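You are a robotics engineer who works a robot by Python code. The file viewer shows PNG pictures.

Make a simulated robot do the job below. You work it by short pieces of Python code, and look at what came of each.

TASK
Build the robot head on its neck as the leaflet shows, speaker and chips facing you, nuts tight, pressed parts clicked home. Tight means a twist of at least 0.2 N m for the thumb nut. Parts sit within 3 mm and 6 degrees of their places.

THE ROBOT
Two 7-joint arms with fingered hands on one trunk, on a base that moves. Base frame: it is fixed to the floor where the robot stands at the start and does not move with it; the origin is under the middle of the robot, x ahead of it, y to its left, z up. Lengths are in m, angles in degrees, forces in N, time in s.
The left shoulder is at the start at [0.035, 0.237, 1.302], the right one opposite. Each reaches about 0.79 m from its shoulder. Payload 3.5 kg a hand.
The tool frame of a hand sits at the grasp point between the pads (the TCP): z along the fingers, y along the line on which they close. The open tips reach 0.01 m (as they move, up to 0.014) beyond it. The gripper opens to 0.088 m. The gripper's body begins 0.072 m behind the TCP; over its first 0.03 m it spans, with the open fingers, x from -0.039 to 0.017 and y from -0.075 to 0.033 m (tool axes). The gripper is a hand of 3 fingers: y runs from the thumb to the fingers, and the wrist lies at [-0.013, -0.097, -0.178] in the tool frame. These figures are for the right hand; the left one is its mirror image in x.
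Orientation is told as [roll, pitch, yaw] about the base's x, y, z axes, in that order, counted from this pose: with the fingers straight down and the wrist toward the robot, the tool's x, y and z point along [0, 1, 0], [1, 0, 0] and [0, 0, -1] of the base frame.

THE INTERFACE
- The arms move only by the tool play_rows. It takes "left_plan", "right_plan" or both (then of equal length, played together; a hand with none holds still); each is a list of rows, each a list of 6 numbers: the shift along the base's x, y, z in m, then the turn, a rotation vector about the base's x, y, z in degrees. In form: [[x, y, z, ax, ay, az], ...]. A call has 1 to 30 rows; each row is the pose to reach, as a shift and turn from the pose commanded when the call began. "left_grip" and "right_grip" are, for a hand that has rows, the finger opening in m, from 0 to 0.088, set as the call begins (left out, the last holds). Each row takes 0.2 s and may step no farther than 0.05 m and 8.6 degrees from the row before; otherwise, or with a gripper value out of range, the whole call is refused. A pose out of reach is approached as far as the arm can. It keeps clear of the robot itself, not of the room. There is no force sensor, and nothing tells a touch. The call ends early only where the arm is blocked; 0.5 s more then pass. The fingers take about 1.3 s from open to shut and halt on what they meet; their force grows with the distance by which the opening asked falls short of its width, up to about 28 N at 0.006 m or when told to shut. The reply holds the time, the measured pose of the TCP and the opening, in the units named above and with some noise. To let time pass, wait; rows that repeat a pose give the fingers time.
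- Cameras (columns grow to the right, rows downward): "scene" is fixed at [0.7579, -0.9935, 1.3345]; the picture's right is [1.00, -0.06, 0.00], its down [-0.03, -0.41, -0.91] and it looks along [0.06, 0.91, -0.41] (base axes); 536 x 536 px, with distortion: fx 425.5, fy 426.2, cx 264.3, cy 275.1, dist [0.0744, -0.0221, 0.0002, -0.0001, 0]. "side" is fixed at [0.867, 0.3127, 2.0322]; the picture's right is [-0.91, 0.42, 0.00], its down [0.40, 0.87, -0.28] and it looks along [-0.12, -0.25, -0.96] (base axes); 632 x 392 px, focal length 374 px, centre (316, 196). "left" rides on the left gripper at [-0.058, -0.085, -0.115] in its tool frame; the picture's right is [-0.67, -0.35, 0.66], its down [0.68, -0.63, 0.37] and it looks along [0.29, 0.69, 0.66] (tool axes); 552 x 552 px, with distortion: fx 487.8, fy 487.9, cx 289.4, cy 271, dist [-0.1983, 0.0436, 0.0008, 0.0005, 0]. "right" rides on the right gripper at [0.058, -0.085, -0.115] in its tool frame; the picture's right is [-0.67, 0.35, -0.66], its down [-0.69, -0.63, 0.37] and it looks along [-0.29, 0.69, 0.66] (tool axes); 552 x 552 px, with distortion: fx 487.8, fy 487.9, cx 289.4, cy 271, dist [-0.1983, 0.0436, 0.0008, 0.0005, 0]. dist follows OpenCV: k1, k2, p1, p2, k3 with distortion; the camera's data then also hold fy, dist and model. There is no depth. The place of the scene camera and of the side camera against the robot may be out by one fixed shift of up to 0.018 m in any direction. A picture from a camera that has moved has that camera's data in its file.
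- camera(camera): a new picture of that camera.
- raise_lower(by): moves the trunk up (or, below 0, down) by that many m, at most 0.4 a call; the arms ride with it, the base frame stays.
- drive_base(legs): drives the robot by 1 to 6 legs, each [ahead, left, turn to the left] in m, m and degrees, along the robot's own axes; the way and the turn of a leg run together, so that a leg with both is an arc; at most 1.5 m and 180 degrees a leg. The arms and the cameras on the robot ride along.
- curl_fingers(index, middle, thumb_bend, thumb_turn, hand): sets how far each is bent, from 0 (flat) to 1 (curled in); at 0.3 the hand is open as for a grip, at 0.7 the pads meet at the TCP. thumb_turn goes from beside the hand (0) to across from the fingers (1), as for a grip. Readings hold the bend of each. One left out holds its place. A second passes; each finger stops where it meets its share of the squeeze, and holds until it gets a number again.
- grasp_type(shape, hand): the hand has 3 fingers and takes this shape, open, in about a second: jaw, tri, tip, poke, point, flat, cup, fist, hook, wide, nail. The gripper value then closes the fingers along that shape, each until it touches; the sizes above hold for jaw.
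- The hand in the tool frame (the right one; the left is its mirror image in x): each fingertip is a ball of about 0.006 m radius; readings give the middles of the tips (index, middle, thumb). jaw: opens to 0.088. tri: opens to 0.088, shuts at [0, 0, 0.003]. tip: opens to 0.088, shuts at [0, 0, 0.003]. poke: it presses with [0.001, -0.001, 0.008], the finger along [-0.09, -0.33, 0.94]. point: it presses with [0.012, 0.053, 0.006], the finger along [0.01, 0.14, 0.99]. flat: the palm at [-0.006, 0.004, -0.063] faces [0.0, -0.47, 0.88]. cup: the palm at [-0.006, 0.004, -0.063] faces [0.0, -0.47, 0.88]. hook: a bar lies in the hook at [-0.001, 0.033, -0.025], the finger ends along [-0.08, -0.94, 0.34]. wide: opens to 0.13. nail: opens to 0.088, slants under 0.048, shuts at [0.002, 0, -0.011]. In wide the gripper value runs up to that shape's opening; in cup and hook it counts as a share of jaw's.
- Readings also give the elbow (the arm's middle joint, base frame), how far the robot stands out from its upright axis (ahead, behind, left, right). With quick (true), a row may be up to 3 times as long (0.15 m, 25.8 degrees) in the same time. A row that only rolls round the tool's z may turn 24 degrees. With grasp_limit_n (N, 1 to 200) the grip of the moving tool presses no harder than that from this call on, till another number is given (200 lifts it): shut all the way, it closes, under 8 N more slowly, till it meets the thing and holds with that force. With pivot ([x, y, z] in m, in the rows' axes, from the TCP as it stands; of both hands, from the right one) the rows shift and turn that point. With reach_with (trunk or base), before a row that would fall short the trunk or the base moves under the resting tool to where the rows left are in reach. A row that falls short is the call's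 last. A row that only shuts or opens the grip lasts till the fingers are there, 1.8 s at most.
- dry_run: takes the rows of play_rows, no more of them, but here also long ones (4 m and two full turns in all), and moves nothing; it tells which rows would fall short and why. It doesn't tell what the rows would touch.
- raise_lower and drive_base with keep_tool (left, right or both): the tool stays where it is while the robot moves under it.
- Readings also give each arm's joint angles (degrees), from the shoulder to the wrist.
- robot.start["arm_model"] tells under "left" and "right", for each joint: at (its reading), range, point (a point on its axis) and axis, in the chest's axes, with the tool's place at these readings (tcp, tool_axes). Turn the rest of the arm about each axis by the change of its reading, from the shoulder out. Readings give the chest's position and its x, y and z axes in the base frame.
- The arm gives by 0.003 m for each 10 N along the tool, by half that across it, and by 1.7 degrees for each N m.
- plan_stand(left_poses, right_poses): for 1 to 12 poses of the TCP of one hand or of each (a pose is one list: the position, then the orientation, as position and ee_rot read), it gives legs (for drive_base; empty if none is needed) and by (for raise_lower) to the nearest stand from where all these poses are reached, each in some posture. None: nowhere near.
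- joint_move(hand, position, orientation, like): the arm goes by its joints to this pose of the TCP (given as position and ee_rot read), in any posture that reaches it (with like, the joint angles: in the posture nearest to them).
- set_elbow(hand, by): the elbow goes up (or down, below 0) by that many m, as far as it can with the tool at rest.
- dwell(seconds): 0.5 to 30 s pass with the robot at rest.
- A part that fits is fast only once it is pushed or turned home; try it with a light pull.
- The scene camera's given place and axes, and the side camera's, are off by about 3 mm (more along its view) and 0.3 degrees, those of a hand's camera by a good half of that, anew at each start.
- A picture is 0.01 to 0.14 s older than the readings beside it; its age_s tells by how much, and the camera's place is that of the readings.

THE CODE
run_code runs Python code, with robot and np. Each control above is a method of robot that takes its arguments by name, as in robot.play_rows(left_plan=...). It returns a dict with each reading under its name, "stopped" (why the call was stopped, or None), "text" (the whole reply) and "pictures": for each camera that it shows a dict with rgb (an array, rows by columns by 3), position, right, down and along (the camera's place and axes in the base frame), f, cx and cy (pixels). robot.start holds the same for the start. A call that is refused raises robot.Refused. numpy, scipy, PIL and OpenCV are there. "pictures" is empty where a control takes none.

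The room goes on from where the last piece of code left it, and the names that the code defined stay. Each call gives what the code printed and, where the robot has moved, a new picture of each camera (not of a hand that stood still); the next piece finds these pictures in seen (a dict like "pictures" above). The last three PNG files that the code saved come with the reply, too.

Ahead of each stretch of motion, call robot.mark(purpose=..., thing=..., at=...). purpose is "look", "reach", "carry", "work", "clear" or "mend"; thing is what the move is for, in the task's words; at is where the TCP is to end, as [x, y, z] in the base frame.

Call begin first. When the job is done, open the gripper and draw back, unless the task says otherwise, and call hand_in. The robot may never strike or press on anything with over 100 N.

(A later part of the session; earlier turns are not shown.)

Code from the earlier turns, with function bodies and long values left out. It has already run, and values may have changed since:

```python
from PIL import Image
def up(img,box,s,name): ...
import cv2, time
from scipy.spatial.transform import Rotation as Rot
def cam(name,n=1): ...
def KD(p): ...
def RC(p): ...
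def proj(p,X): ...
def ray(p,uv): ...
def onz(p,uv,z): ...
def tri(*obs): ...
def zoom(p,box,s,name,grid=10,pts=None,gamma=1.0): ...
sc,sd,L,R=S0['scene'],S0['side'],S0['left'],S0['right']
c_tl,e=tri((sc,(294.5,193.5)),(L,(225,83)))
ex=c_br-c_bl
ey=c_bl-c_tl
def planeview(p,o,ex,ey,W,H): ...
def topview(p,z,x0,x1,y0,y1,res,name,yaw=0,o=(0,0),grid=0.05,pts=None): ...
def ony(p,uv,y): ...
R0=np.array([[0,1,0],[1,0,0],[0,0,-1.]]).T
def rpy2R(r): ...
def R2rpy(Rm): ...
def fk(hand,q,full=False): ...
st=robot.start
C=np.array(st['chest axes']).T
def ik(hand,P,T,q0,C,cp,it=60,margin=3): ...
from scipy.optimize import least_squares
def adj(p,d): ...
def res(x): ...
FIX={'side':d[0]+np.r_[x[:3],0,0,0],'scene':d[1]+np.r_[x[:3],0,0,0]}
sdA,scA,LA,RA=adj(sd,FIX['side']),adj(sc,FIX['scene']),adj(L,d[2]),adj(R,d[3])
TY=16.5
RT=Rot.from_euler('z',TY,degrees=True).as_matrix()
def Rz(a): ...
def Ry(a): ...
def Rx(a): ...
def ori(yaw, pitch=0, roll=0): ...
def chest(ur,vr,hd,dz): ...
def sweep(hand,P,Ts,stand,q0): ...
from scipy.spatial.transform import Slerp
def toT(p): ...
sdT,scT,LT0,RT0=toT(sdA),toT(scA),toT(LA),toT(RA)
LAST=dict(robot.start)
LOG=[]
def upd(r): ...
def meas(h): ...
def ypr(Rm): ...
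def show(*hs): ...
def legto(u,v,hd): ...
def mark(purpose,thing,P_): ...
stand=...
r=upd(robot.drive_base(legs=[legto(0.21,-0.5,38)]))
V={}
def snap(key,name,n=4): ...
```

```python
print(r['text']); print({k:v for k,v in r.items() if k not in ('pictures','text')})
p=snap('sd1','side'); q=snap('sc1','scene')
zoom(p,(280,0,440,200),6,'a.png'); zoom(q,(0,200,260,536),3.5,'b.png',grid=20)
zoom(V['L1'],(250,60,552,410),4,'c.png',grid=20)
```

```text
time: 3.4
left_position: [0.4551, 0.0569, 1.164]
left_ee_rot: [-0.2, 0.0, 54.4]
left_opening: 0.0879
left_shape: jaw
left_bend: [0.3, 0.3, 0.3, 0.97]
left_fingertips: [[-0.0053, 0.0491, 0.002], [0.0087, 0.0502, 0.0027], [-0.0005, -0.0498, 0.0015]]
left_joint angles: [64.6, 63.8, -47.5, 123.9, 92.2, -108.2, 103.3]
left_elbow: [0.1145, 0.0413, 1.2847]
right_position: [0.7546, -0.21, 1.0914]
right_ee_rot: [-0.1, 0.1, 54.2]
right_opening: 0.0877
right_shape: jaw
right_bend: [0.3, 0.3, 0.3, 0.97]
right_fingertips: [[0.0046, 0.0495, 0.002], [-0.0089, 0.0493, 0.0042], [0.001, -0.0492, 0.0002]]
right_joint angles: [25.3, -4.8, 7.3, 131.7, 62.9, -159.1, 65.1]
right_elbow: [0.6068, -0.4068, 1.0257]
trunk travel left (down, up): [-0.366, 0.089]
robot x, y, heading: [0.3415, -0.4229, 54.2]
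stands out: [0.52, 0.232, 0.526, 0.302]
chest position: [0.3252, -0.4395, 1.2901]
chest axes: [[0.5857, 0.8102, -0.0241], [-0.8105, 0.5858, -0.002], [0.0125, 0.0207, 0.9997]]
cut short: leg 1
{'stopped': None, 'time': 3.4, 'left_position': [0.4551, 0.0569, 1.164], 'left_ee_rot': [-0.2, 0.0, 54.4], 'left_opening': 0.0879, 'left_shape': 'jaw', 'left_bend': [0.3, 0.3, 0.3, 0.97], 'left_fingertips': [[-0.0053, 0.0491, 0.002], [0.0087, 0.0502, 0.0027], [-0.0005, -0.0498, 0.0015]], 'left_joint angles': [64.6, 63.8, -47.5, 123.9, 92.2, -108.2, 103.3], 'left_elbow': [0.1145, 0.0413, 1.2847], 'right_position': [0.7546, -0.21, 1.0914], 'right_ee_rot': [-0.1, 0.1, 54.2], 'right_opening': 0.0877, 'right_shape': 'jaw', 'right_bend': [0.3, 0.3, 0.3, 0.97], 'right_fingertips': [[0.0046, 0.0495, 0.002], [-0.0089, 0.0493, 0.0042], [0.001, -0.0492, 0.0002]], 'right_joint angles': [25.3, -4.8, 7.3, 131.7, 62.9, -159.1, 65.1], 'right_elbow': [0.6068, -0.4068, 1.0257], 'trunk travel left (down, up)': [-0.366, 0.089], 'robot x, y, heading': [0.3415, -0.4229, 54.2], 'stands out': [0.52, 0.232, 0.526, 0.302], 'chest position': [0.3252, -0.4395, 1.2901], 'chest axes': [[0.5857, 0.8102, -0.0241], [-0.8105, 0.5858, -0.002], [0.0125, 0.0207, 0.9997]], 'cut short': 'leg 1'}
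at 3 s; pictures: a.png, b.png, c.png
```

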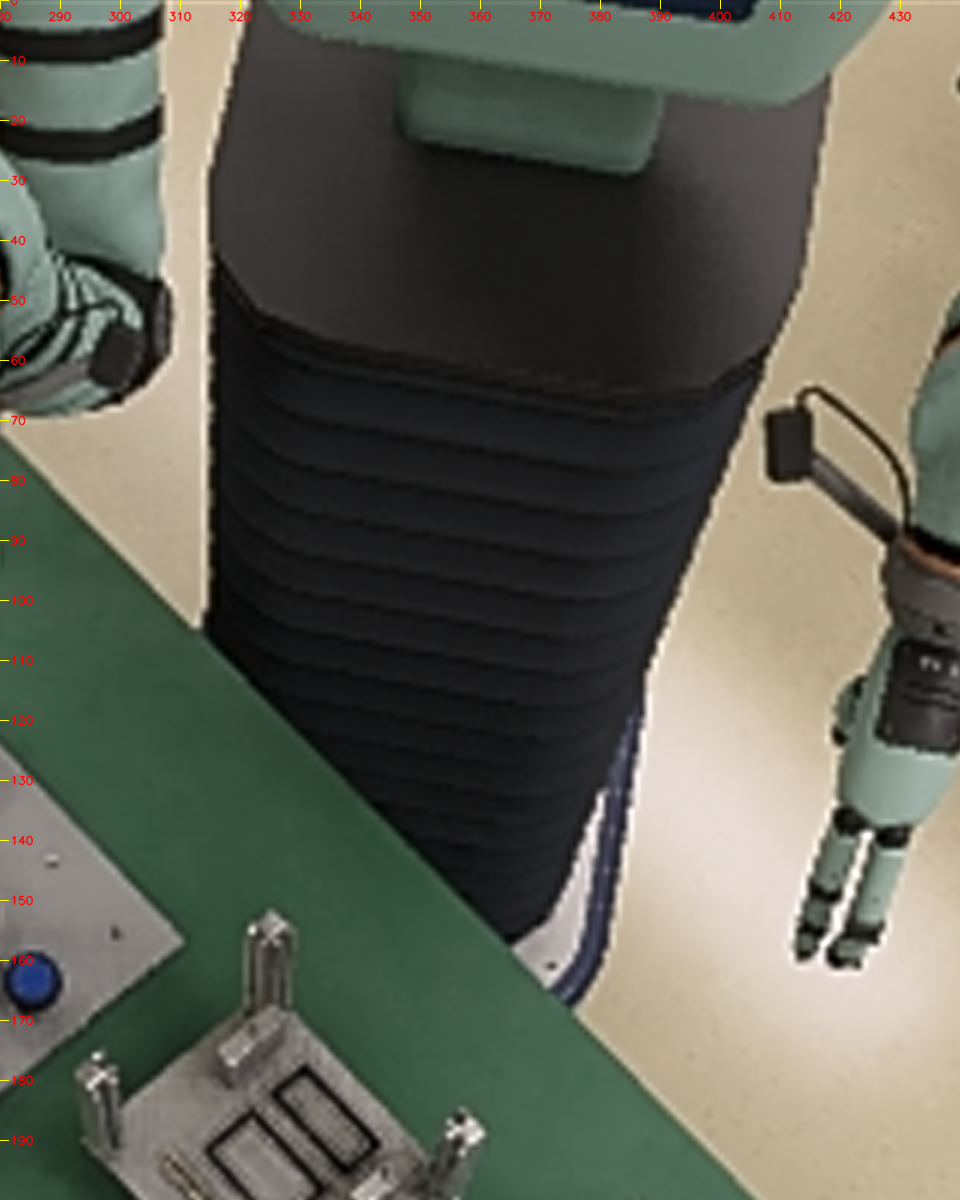

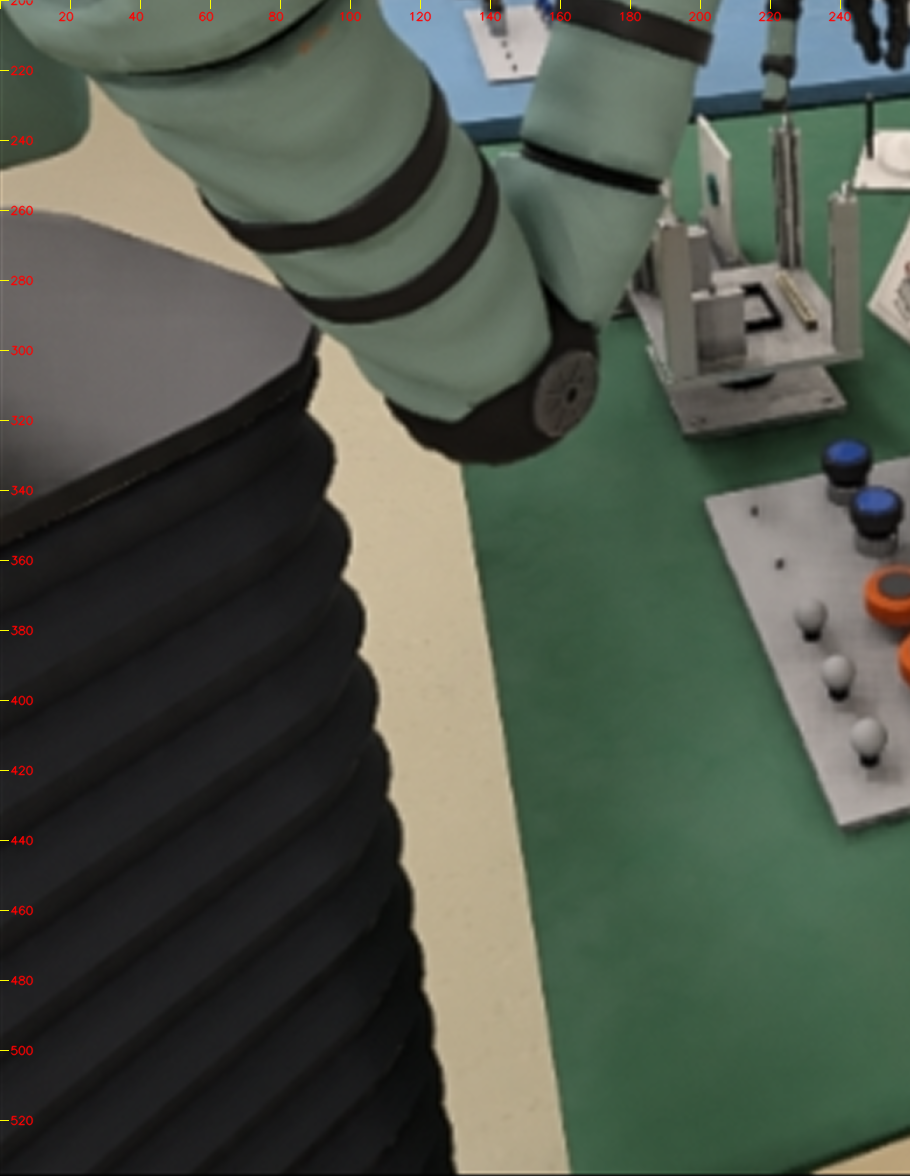

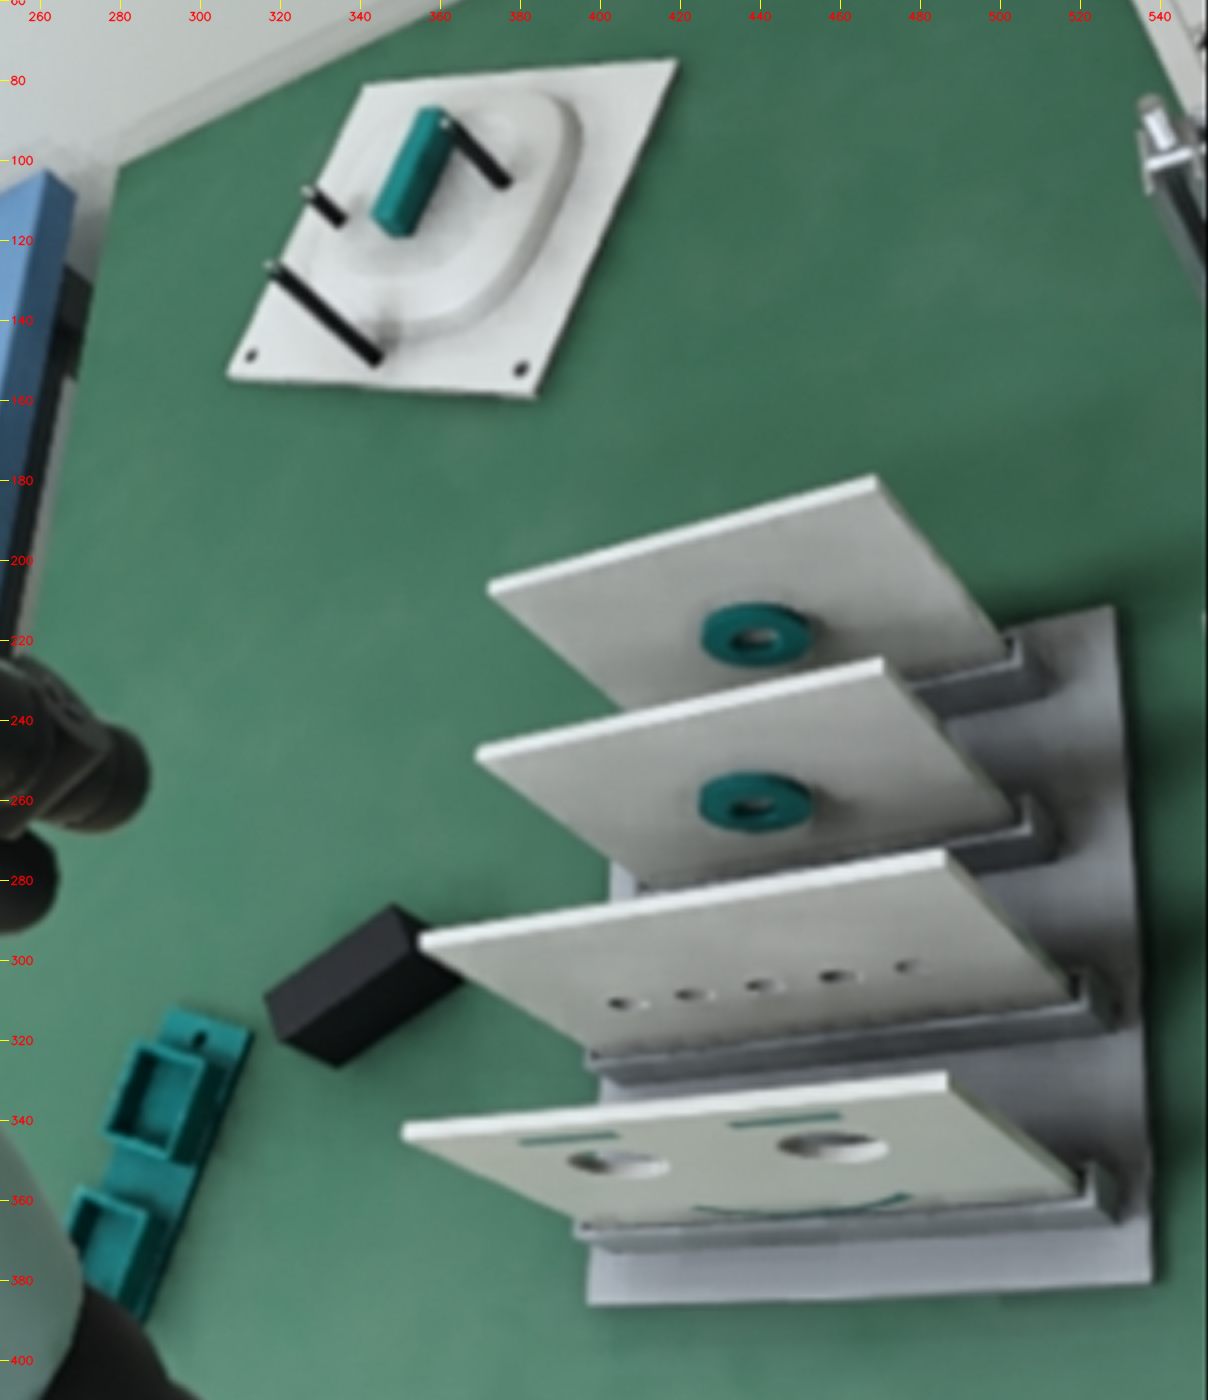

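```python
from scipy.ndimage import gaussian_filter1d
CMD={}
def sync(*hs):
    for h in hs or('left','right'): CMD[h]=meas(h)
def dense(start,wps,vmax=0.042,wmax=7.5,blend=0.8):
    Ps=[start[0]]+[np.array(w[0],float) for w in wps]; Rs=[start[1]]
    for w in wps: Rs.append(Rs[-1] if w[1] is None else w[1])
    s=[0]
    for i in range(len(wps)):
        vm=wps[i][2] if len(wps[i])>2 else vmax
        a=np.degrees(Rot.from_matrix(Rs[i+1]@Rs[i].T).magnitude())
        s.append(s[-1]+max(np.linalg.norm(Ps[i+1]-Ps[i])/vm,a/wmax,1e-3))
    ss=np.linspace(0,s[-1],int(max(40,s[-1]*20)))
    Pd=np.stack([np.interp(ss,s,np.array(Ps)[:,k]) for k in range(3)],1)
    Q=Slerp(s,Rot.from_matrix(Rs))(np.clip(ss,0,s[-1])).as_quat()
    for i in range(1,len(Q)):
        if Q[i]@Q[i-1]<0: Q[i]*=-1
    Z=np.c_[Pd,Q]
    if len(wps)>1 and blend>0:
        n=len(Z); E=np.r_[2*Z[0]-Z[:0:-1],Z,2*Z[-1]-Z[-2::-1]]
        Z=gaussian_filter1d(E,blend/(ss[1]-ss[0]),axis=0,mode='nearest',truncate=3)[n-1:2*n-1]
    return ss,Z
def sample(ss,Z,N=None):
    S=ss[-1]; ramp=min(1.5,S) 
    if N is None: N=max(1,int(np.ceil(S+ (ramp if S>1 else 0))))
    t=np.linspace(0,N,401); rp=min(1.5,N/2)
    v=np.minimum(1,np.minimum(t/rp,(N-t)/rp)); c=np.r_[0,np.cumsum((v[1:]+v[:-1])/2)]; c=c/c[-1]*S
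    sk=np.interp(np.arange(1,N+1),t,c)
    Zs=np.stack([np.interp(sk,ss,Z[:,k]) for k in range(7)],1)
    return [(z[:3],Rot.from_quat(z[3:]).as_matrix()) for z in Zs]
def rows_of(start,poses):
    return [[float(a) for a in np.r_[RT@(P_-start[0]),RT@Rot.from_matrix(R_@start[1].T).as_rotvec(degrees=True)]] for P_,R_ in poses]
def play(plans,grips={},dry=False,**kw):
    # plans: hand -> list of absolute poses (table frame), taken against CMD
    N=len(next(iter(plans.values()))); r=None
    for k in range(0,N,30):
        a={h+'_plan':rows_of(CMD[h],p[k:k+30]) for h,p in plans.items()}
        if dry:
            r=robot.dry_run(**{h+'_plan':rows_of(CMD[h],p[::int(np.ceil(N/29))]+p[-1:]) for h,p in plans.items()}); print(r['text']); return r
        if k==0: a.update({h+'_grip':float(g) for h,g in grips.items() if g is not None})
        r=upd(robot.play_rows(**a,**kw))
        extra={k_:v for k_,v in r.items() if k_ not in robot.start and k_!='pictures'}
        if extra: print('EXTRA',extra)
        for h,p in plans.items(): CMD[h]=p[k:k+30][-1]
        if r.get('stopped') or extra: break
    return r
def go(h,wps,grip=None,dry=False,free=True,vmax=0.042,wmax=7.5,blend=0.8,hold=0,**kw):
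    if free: sync(h)
    ps=sample(*dense(CMD[h],wps,vmax,wmax,blend)); ps+=[ps[-1]]*hold
    r=play({h:ps},{h:grip},dry,**kw)
    if not dry:
        P_,R_=meas(h); print(h,len(ps),'rows; at',P_,'ypr',ypr(R_).round(2),'err mm',((P_-ps[-1][0])*1000).round(1),'open',LAST[h+'_opening'],'t',LAST['time'])
    return r
def go2(wl,wr,gl=None,gr=None,dry=False,vmax=0.042,wmax=7.5,blend=0.8,**kw):
    sync(); D={'left':dense(CMD['left'],wl,vmax,wmax,blend),'right':dense(CMD['right'],wr,vmax,wmax,blend)}
    N=max(len(sample(*d)) for d in D.values())
    r=play({h:sample(*d,N) for h,d in D.items()},{'left':gl,'right':gr},dry,**kw)
    if not dry: show()
    return r
def grip(h,g,n=1,**kw):
    r=play({h:[CMD[h]]*n},{h:g},**kw); P_,R_=meas(h)
    print(h,'open',LAST[h+'_opening'],'at',P_,'ypr',ypr(R_).round(2),'tips',LAST[h+'_fingertips'],'t',LAST['time']); return r
r=upd(robot.raise_lower(by=-0.12)); show(); print(LAST['chest axes'],LAST['trunk travel left (down, up)'])
wp=[([0.80,-0.63,0.97],ori(15,-4)),([1.005,-0.661,0.885],ori(-1,-8))]
go('right',wp+[([1.026,-0.661,0.805],None)],dry=True)
```

```text
left [ 0.4543 -0.0755  1.0452] ypr [37.7  0.   0. ] open 0.0879 q [79.6, 73.7, -58.7, 131.2, 93.6, -100.3, 108.1] elb [0.124 0.025 1.209]
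right [ 0.6643 -0.4178  0.9704] ypr [37.5 -0.1 -0. ] open 0.0877 q [29.7, 34.2, -10.1, 138.7, 90.0, -150.7, 102.2] elb [ 0.603 -0.688  0.946]
t 5.5 base [ 0.2073 -0.5024] 37.7 chest [ 0.2121 -0.4973  1.1694]
[[0.5818, 0.8046, -0.119], [-0.8103, 0.586, -0.0001], [0.0697, 0.0965, 0.9929]] [-0.246, 0.209]
every row is in reach
right fingertips at the last pose, as now bent (base frame): [[1.217, -0.324, 0.811], [1.222, -0.337, 0.81], [1.124, -0.356, 0.799]]
at 5 s; pictures: scene, right, left, side
```

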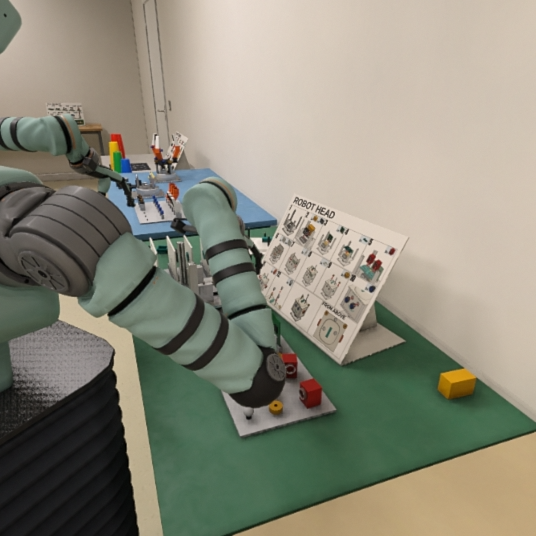

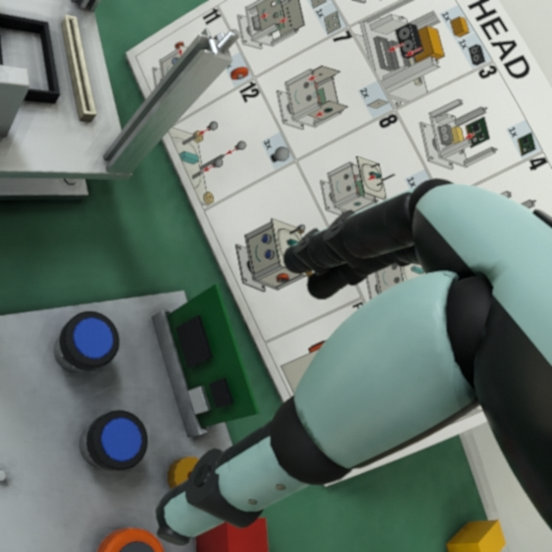

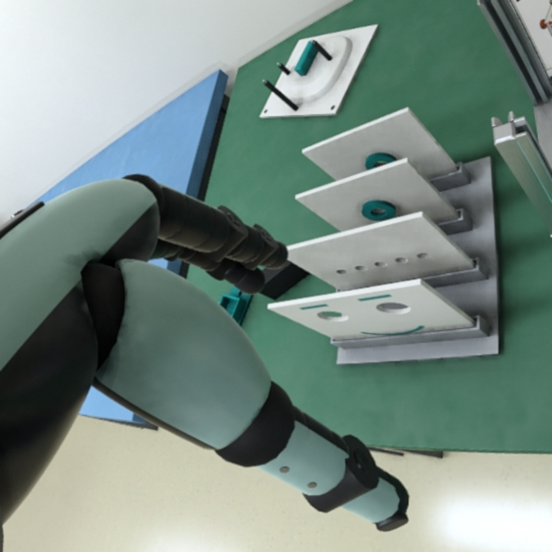

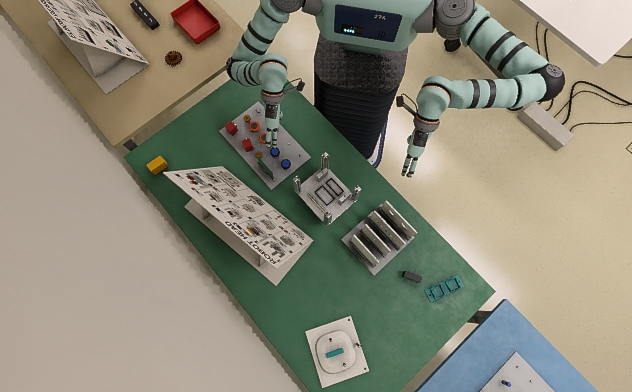

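```python
snap('R2','right');snap('L2','left')
print(ony(scT,[(116,355),(128,420),(133,490)],-0.55),ony(scT,[(116,355),(128,420),(133,490)],-0.6))
print(onz(scT,[(132,332),(145,420),(162,535)],0.779))
def chestT(): return RT.T@np.array(LAST['chest axes']).T, np.array(LAST['chest position'])@RT
Cc,cc=chestT()
for pit in (0,-5,-10): print(ik('right',[1.026,-0.661,0.805],ori(-1,pit),LAST['right_joint angles'],Cc,cc))
wp=[([0.80,-0.63,0.97],ori(15,0)),([1.015,-0.661,0.875],ori(-1,0))]
go('right',wp+[([1.026,-0.661,0.805],None)],dry=True)
for k in ('R1','R2','L1','L2'):
    p=V[k];P_,R_=p['tcp']; print(k,(p['position']-P_)@R_,p['right']@R_,p['down']@R_,p['along']@R_)
Image.fromarray(planeview(V['R2'],c_tl@RT,ex@RT,ey@RT,1600,1100)).save('a.png')
```

```text
[[ 0.4184 -0.55    0.9315]
 [ 0.4213 -0.55    0.7974]
 [ 0.4122 -0.55    0.6346]] [[ 0.4202 -0.6     0.9641]
 [ 0.4229 -0.6     0.8407]
 [ 0.4145 -0.6     0.6911]]
[[ 0.45   -0.2301  0.779 ]
 [ 0.4487 -0.5396  0.779 ]
 [ 0.4489 -0.761   0.779 ]]
(array([ 36.753 ,  43.7042,  14.64  ,  46.1056,  38.6208, -64.5287,  31.5928]), np.float64(8.059296854787678e-06))
(array([ 32.255 ,  42.7523,  14.4726,  52.4767,  35.4647, -60.5813,  34.1722]), np.float64(0.00017471169121644807))
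(array([ 28.5535,  41.9337,  13.9814,  57.1637,  31.3143, -55.743 ,  36.7235]), np.float64(0.0001697928532264976))
every row is in reach
right fingertips at the last pose, as now bent (base frame): [[1.217, -0.324, 0.804], [1.222, -0.337, 0.803], [1.123, -0.356, 0.806]]
R1 [ 0.0581 -0.0858 -0.1169] [-0.67    0.3487 -0.6552] [-0.6848 -0.6312  0.3641] [-0.2867  0.6927  0.6617]
R2 [ 0.0566 -0.084  -0.1165] [-0.6699  0.3497 -0.6549] [-0.6858 -0.6294  0.3655] [-0.2844  0.694   0.6615]
L1 [-0.0578 -0.0851 -0.115 ] [-0.6687 -0.3511  0.6554] [ 0.6875 -0.6277  0.3652] [0.2831 0.6948 0.6611]
L2 [-0.0588 -0.087  -0.1139] [-0.6701 -0.3491  0.655 ] [ 0.6856 -0.6293  0.3661] [0.2844 0.6944 0.6609]
at 5 s; pictures: scene, side, a.png
```

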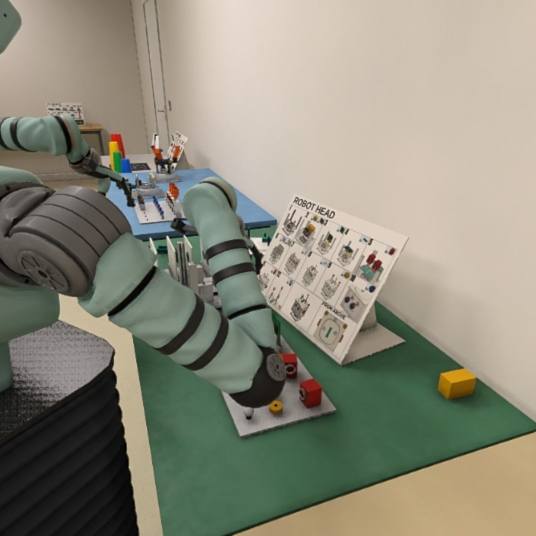

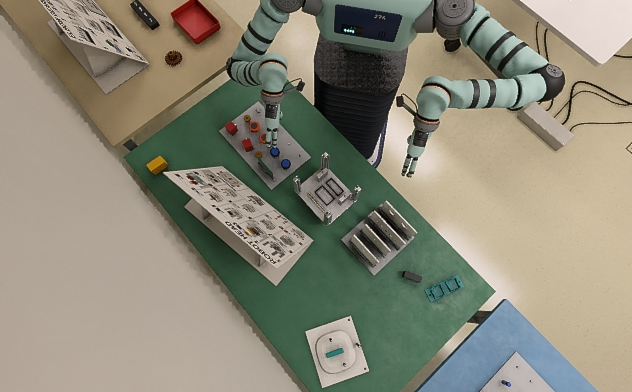

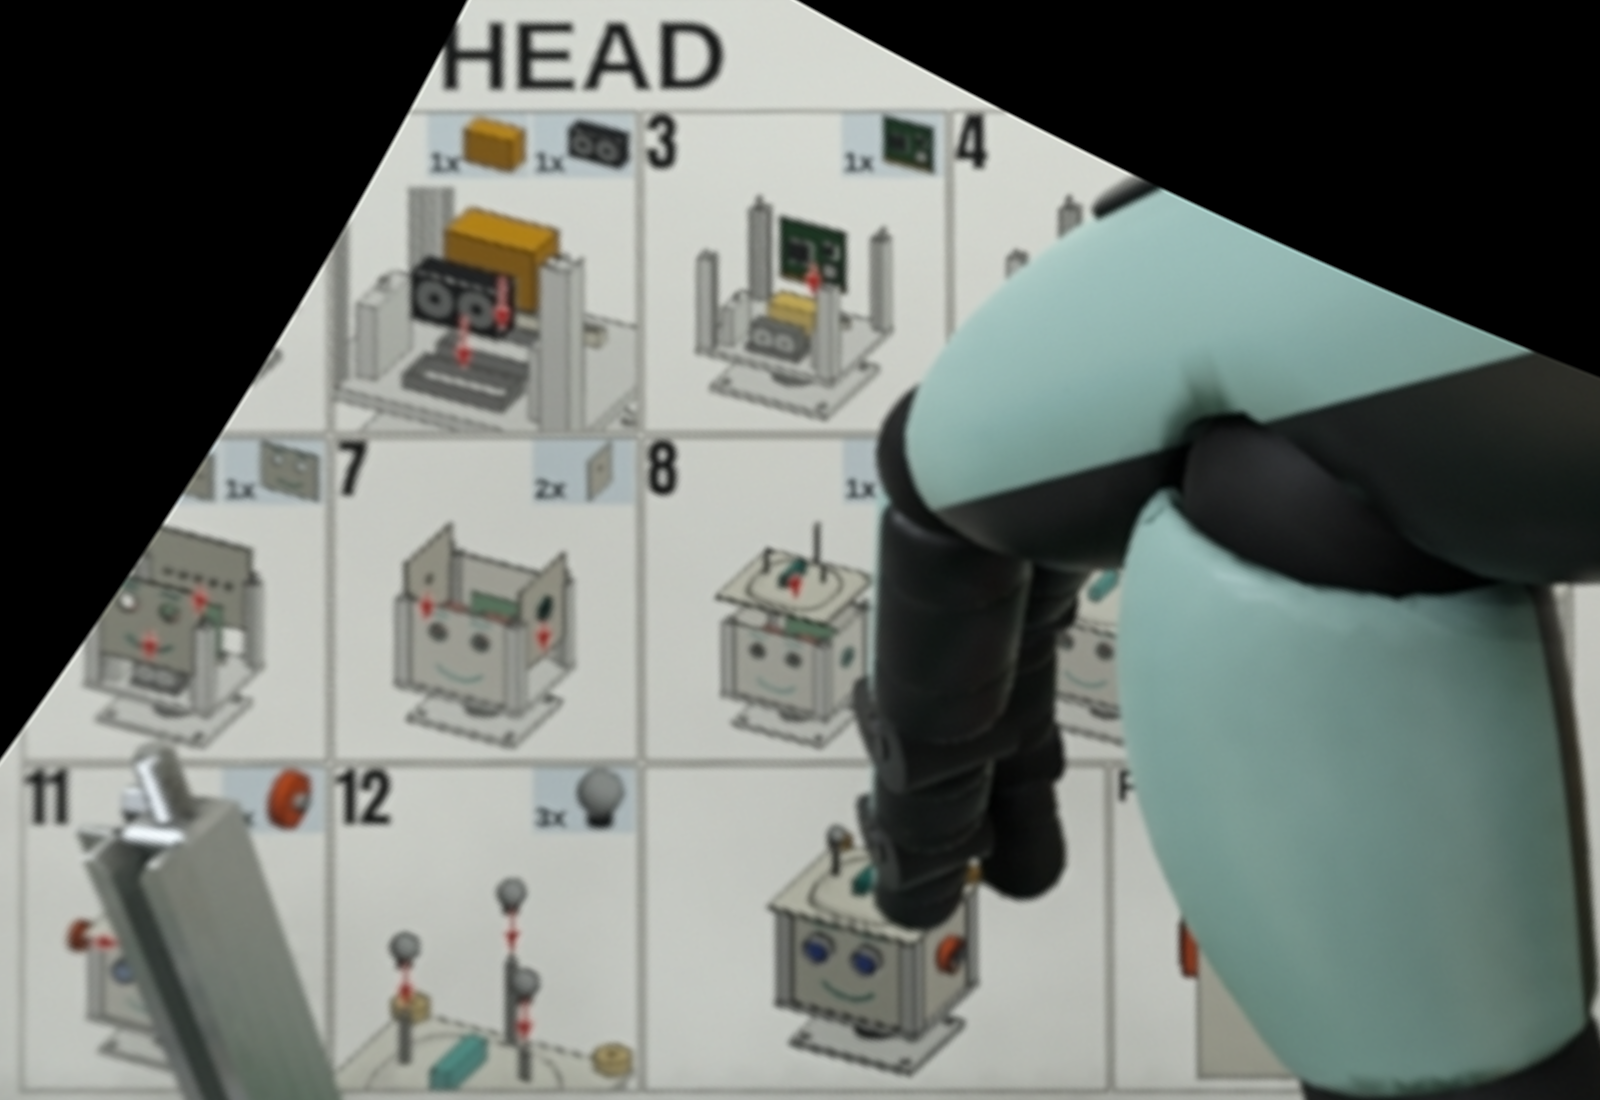

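```python
for k in ('R1','R2','L1','L2'): print(k,V[k]['position'],V[k]['along'])
print(toT(R)['position'],toT(L)['position'])
sync()
go('right',[([0.80,-0.63,0.97],ori(15,0)),([1.018,-0.661,0.862],ori(-1,0))],grip=0.08)
snap('R3','right'); show('right')
def box_edges(c,size,Rm=np.eye(3)):
    h=np.array(size)/2; E=[]
    for a in range(3):
        for s1 in(-1,1):
            for s2 in(-1,1):
                p=np.zeros(3);p[(a+1)%3]=s1*h[(a+1)%3];p[(a+2)%3]=s2*h[(a+2)%3]
                p0=p.copy();p1=p.copy();p0[a]=-h[a];p1[a]=h[a]
                n1=np.zeros(3);n1[(a+1)%3]=s1;n2=np.zeros(3);n2[(a+2)%3]=s2
                E.append((np.array(c)+Rm@p0,np.array(c)+Rm@p1,Rm@n1,Rm@n2))
    return E
def box_lines(p,c,size,Rm=np.eye(3),allv=False):
    out=[]
    for a,b,n1,n2 in box_edges(c,size,Rm):
        d=p['position']-a
        if allv or d@n1>0 or d@n2>0: out.append(np.linspace(a,b,12))
    return out
def circ(c,r,n=(0,0,1),N=40):
    n=np.array(n,float);n/=np.linalg.norm(n);a=np.cross(n,[1,0,0] if abs(n[0])<0.9 else [0,1,0]);a/=np.linalg.norm(a);b=np.cross(n,a)
    t=np.linspace(0,2*np.pi,N+1)[:,None]; return np.array(c)+r*(np.cos(t)*a+np.sin(t)*b)
def sph(p,c,r):
    d=np.array(c)-p['position'];D=np.linalg.norm(d); return circ(np.array(c)-d*(r/D)**2,r*np.sqrt(1-(r/D)**2),d)
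def over(p,lines,box=None,s=None,name='a.png',grid=10,gamma=1.0,col=(255,0,255),m=15):
    if box is None:
        q=proj(p,np.concatenate(lines)); H,W=p['rgb'].shape[:2]
        box=(max(0,int(q[:,0].min()-m)),max(0,int(q[:,1].min()-m)),min(W,int(q[:,0].max()+m)),min(H,int(q[:,1].max()+m)))
    if s is None: s=min(14,1100/max(box[2]-box[0],box[3]-box[1]))
    im=zoom(p,box,s,None,grid,gamma=gamma)
    for l in lines:
        c=(np.atleast_2d(l)-p['position'])@RC(p).T
        if (c[:,2]<=0).any() or (np.hypot(c[:,0],c[:,1])>1.3*c[:,2]).any(): continue
        q=(proj(p,l)-np.array(box[:2]))*s
        if len(q)==1: cv2.drawMarker(im,tuple(int(round(a)) for a in q[0]),col,cv2.MARKER_CROSS,9,1)
        else: cv2.polylines(im,[np.round(q*16).astype(np.int32)],False,col,1,cv2.LINE_AA,4)
    if name: Image.fromarray(im).save(name)
    return im
p=V['R3']; P_,R_=p['tcp']
over(p,box_lines(p,[1.023,-0.6646,0.7985],[0.057,0.03,0.039],Rz(-1.5))+[sph(p,P_+R_@t,0.006) for t in p['tips']])
```

```text
R1 [ 0.5606 -0.4219  1.2083] [ 0.7232  0.1951 -0.6624]
R2 [ 0.563  -0.4242  1.0868] [ 0.7246  0.1975 -0.6603]
L1 [ 0.4206 -0.1722  1.2792] [ 0.3757  0.6484 -0.6621]
L2 [ 0.4214 -0.1752  1.1591] [ 0.3755  0.6497 -0.6609]
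[ 0.2752 -0.2423  1.2065] [0.3921 0.0174 1.2783]
EXTRA {"right joints allow a turn about the tool's z of": [60.0, -50.0]}
right 14 rows; at [ 1.0169 -0.6608  0.863 ] ypr [-0.8  0.1 -0.1] err mm [-1.1  0.2  1. ] open 0.0801 t 9.3
right [ 1.0169 -0.6608  0.863 ] ypr [-0.8  0.1 -0.1] open 0.0801 q [33.6, 46.1, 17.1, 60.2, 44.5, -79.5, 38.6] elb [ 0.64  -0.729  1.003]
t 9.3 base [ 0.2072 -0.5023] 37.7 chest [ 0.2125 -0.4978  1.1695]
at 9 s; pictures: scene, right, side, a.png
```

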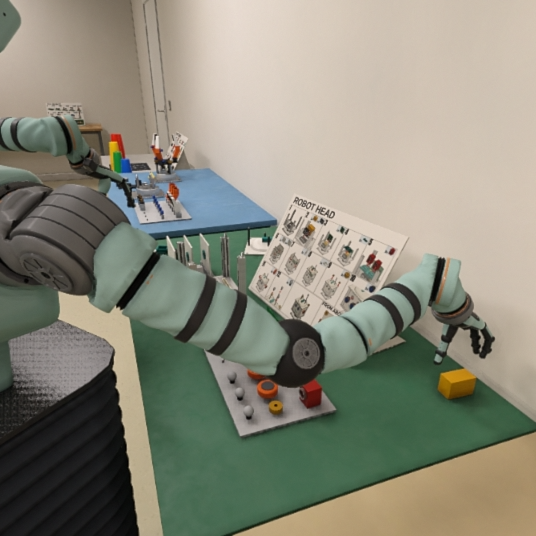

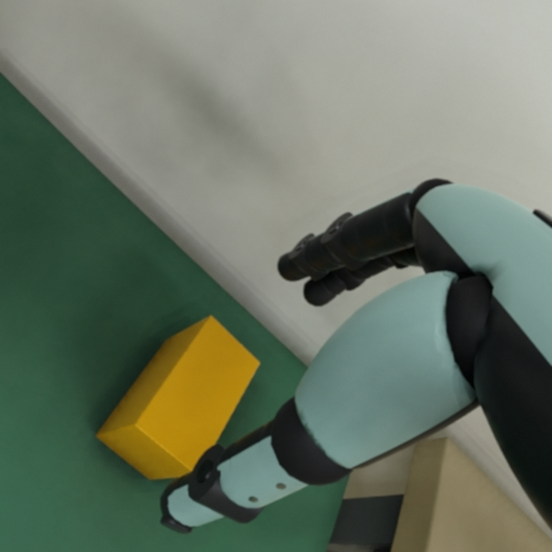

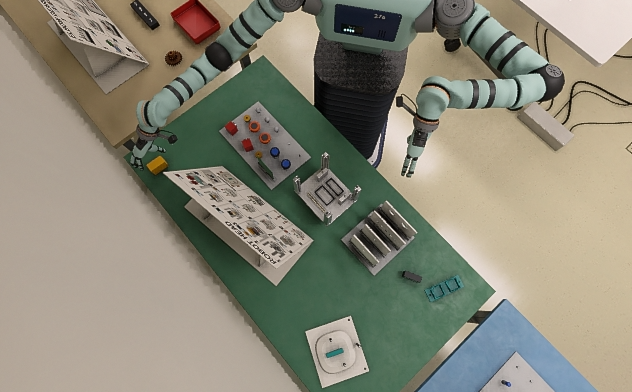

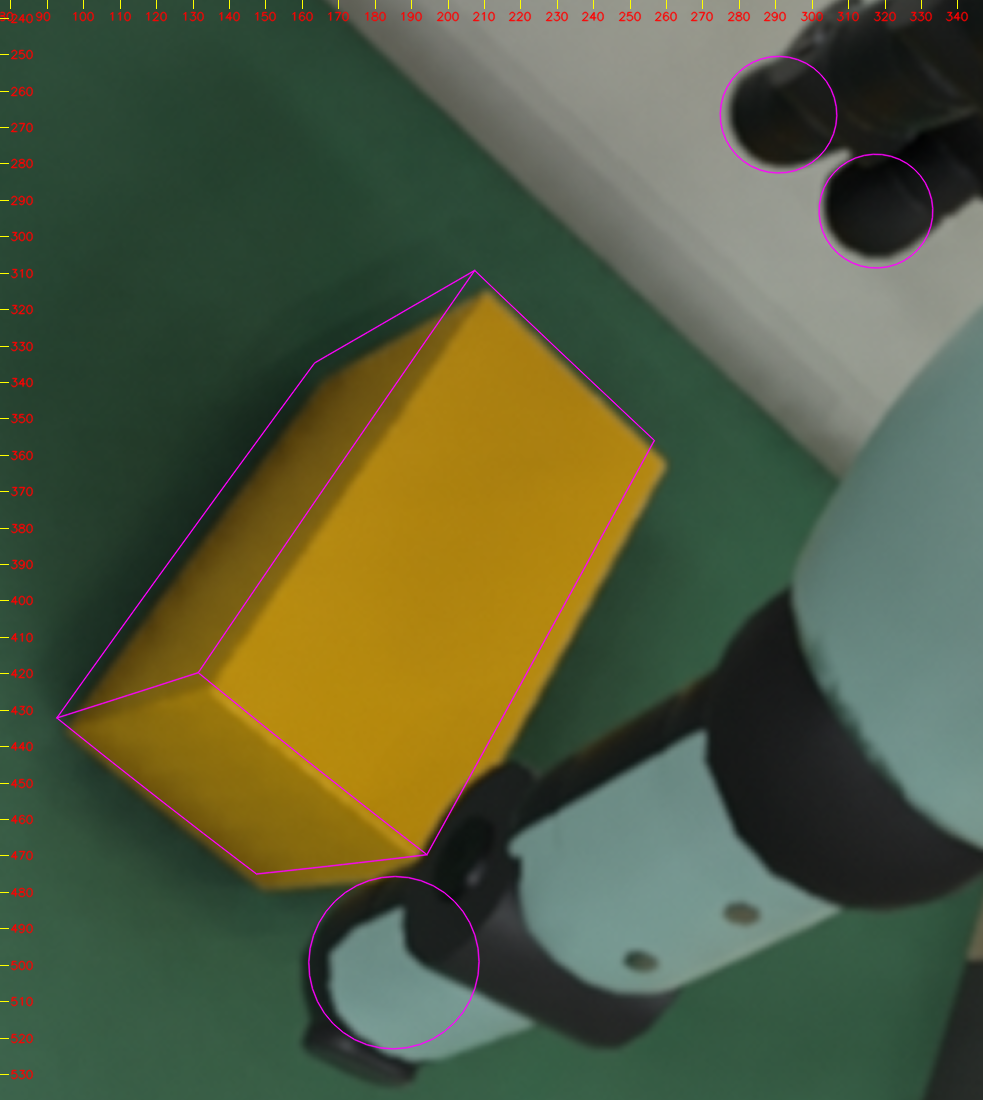

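```python
snap('L3','left')
for k in('L2','L3'): print(V[k]['position'],V[k]['along'],V[k]['right'],V[k]['tcp'][0])
print(seen['right']['position']@RT,V['R3']['position'])
from scipy.ndimage import map_coordinates
def prep(p):
    if 'g' not in p: p['g']=cv2.GaussianBlur(np.sqrt(p['rgb'].astype(np.float32)+4)*16,(0,0),0.7)
    return p['g']
def edge_search(p,q,n,k):
    g=prep(p); t=np.arange(-k-1,k+1.01,0.25)
    X=q[:,None,0]+n[:,None,0]*t; Y=q[:,None,1]+n[:,None,1]*t
    pr=0
    for off in(-1,0,1):
        pr=pr+np.stack([map_coordinates(g[...,c],[Y+off*n[:,None,0],X-off*n[:,None,1]],order=1,mode='nearest') for c in range(3)],-1)/3
    G=np.linalg.norm(pr[:,8:]-pr[:,:-8],axis=-1)/2; tt=t[4:-4]
    Gw=G*np.exp(-0.5*(tt/(k*1.0))**2)
    loc=np.zeros_like(G,bool); loc[:,1:-1]=(G[:,1:-1]>=G[:,:-2])&(G[:,1:-1]>=G[:,2:])
    i=np.argmax(Gw*loc,1); ok=loc[np.arange(len(i)),i]; i=np.clip(i,1,len(tt)-2); ar=np.arange(len(i))
    a,b,c=G[ar,i-1],G[ar,i],G[ar,i+1]; d=np.clip(0.5*(a-c)/np.minimum(a-2*b+c,-1e-6),-1,1)
    return tt[i]+0.25*d,b*ok
def efit(pics,model,x0,sig,ks=(6,4,2.5,2),gmin=2.0,masks=None,verbose=True,camf=None):
    # model(x,p)-> list of polylines; sig: prior sigma per parameter (0 = fixed)
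    x=np.array(x0,float); sig=np.array(sig,float); fr=sig>0; xp=x.copy()
    cf=camf or(lambda x,p:p)
    for k in ks:
        dat=[]
        for j,p in enumerate(pics):
            ls=model(x,p); pp=cf(x,p); Q=[proj(pp,l) for l in ls]
            q=np.concatenate([a[1:-1] for a in Q]); tg=np.concatenate([a[2:]-a[:-2] for a in Q]); tg/=np.linalg.norm(tg,axis=1,keepdims=True)+1e-9
            n=np.c_[-tg[:,1],tg[:,0]]; H,W=p['rgb'].shape[:2]
            d,g=edge_search(p,q,n,k); ok=(g>gmin)&(q[:,0]>3)&(q[:,1]>3)&(q[:,0]<W-4)&(q[:,1]<H-4)
            c=(np.concatenate([l[1:-1] for l in ls])-pp['position'])@RC(pp).T; ok&=np.hypot(c[:,0],c[:,1])<1.2*c[:,2]
            mk=p.get('mask') if masks is None else masks[j]
            if mk is not None: ok&=~mk[np.clip(q[:,1].astype(int),0,H-1),np.clip(q[:,0].astype(int),0,W-1)]
            dat.append((p,q+n*d[:,None],n,ok,np.minimum(1,g/8)**0.5,[len(l) for l in ls]))
        def rs(y):
            xx=x.copy(); xx[fr]=xp[fr]+y*sig[fr]; r=[]
            for p,tq,n,ok,w,ln in dat:
                ls=model(xx,p)
                if [len(l) for l in ls]!=ln: ls=model(x,p)
                q=proj(cf(xx,p),np.concatenate([l[1:-1] for l in ls])); r.append((((q-tq)*n).sum(1)*w)[ok]/0.5)
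            return np.concatenate(r+[y*1.0])
        s=least_squares(rs,(x-xp)[fr]/sig[fr],loss='cauchy',f_scale=max(1,k/2.5),diff_step=None)
        x[fr]=xp[fr]+s.x*sig[fr]
    r=s.fun[:-fr.sum()]*0.5
    try: sd_=np.sqrt(np.diag(np.linalg.inv(s.jac.T@s.jac)))*sig[fr]
    except: sd_=0
    if verbose: print('fit',x,'n',len(r),'med px',np.median(np.abs(r)).round(2),'inl',(np.abs(r)<1).mean().round(2),'sd',sd_)
    return x
def polymask(p,polys):
    m=np.zeros(p['rgb'].shape[:2],np.uint8)
    for pl in polys: cv2.fillPoly(m,[np.array(pl,np.int32)],1)
    return m>0
V['R3']['mask']=polymask(V['R3'],[[(155,485),(190,470),(200,445),(290,390),(330,500),(160,545)]])
def m_bat(x,p): return box_lines(p,[x[0],x[1],x[2]+x[6]/2],x[4:7],Rz(x[3]))
xb=efit([V['R3']],m_bat,[1.023,-0.6666,0.779,-1.5,0.056,0.03,0.04],[.01,.01,0,5,.003,.003,.003])
xb=efit([V['R3'],RT0,scT,sdT],m_bat,xb,[.01,.01,0.003,5,.003,.003,.003],ks=(3,2))
over(V['R3'],m_bat(xb,V['R3']))
```

```text
[ 0.4214 -0.1752  1.1591] [ 0.3755  0.6497 -0.6609] [ 0.1336 -0.7437 -0.655 ] [ 0.4543 -0.0755  1.0452]
[ 0.4222 -0.1742  1.159 ] [ 0.3748  0.6499 -0.6612] [ 0.1323 -0.7434 -0.6557] [ 0.4532 -0.077   1.0443]
[ 0.9347 -0.6033  0.9792] [ 0.9347 -0.6033  0.9792]
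fit [ 1.0221 -0.6669  0.779  -2.5753  0.0571  0.0307  0.0389] n 80 med px 0.13 inl 0.99 sd [0.0001 0.0001 0.1225 0.0002 0.0001 0.0003]
fit [ 1.0215 -0.6663  0.7809 -2.5709  0.0568  0.0303  0.0381] n 346 med px 0.47 inl 0.88 sd [0.0001 0.0001 0.0003 0.114  0.0001 0.0002 0.0003]
at 9 s; pictures: a.png
```

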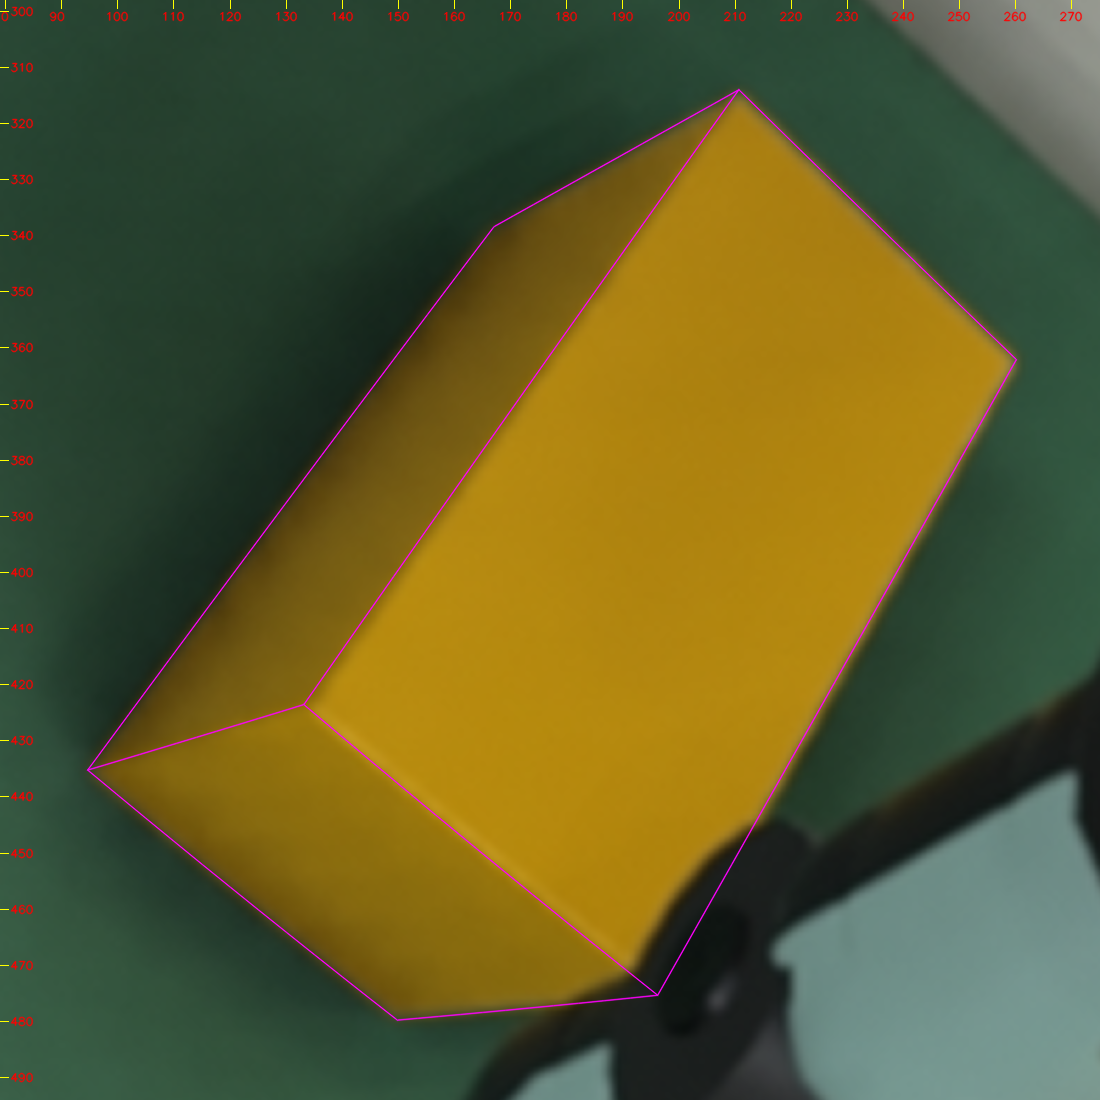

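```python
def gray(p): return cv2.cvtColor(p['rgb'],cv2.COLOR_RGB2GRAY).astype(np.float32)
a,b=gray(V['L2']),gray(V['L3'])
print(cv2.phaseCorrelate(a[10:380,290:540].copy(),b[10:380,290:540].copy(),cv2.createHanningWindow((250,370),cv2.CV_32F)))
print(proj(V['L2'],[0.6,0.03,0.88]),proj(V['L3'],[0.6,0.03,0.88]))
def play(plans,grips={},dry=False,**kw):
    N=len(next(iter(plans.values()))); r=None
    if dry:
        r=robot.dry_run(**{h+'_plan':rows_of(CMD[h],p[::int(np.ceil(N/29))]+p[-1:]) for h,p in plans.items()}); print(r['text']); return r
    for k in range(0,N,30):
        a={h+'_plan':rows_of(CMD[h],p[k:k+30]) for h,p in plans.items()}
        if k==0: a.update({h+'_grip':float(g) for h,g in grips.items() if g is not None})
        r=upd(robot.play_rows(**a,**kw))
        extra={k_:v for k_,v in r.items() if k_ not in robot.start and k_!='pictures' and 'allow a turn' not in k_}
        if extra: print('EXTRA',extra)
        for h,p in plans.items(): CMD[h]=p[k:k+30][-1]
        if r.get('stopped') or extra: break
    return r
go('right',[([1.0218,-0.6662,0.842],ori(-2.6)),([1.0218,-0.6662,0.804],None,0.025)],free=False,blend=0.4)
snap('R4','right')
grip('right',0.0)
snap('R5','right')
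for k,nm in(('R4','a.png'),('R5','b.png')):
    p=V[k];P_,R_=p['tcp']; over(p,m_bat(xb,p)+[sph(p,P_+R_@t,0.006) for t in p['tips']],name=nm)
```

```text
((-1.5961009433590334, 0.06856174246576074), 0.9231477869873047)
[[357.6283 234.078 ]] [[358.5329 234.243 ]]
right 4 rows; at [ 1.0215 -0.6654  0.8046] ypr [-2.2  0.3 -0.1] err mm [-0.3  0.8  0.6] open 0.0801 t 10.5
right open 0.0544 at [ 1.0217 -0.6654  0.8048] ypr [-2.2  0.3 -0.1] tips [[0.005, 0.032, 0.0043], [-0.009, 0.0333, 0.003], [-0.0003, -0.034, 0.0037]] t 12.2
at 12 s; pictures: scene, right, side, a.png, b.png
```

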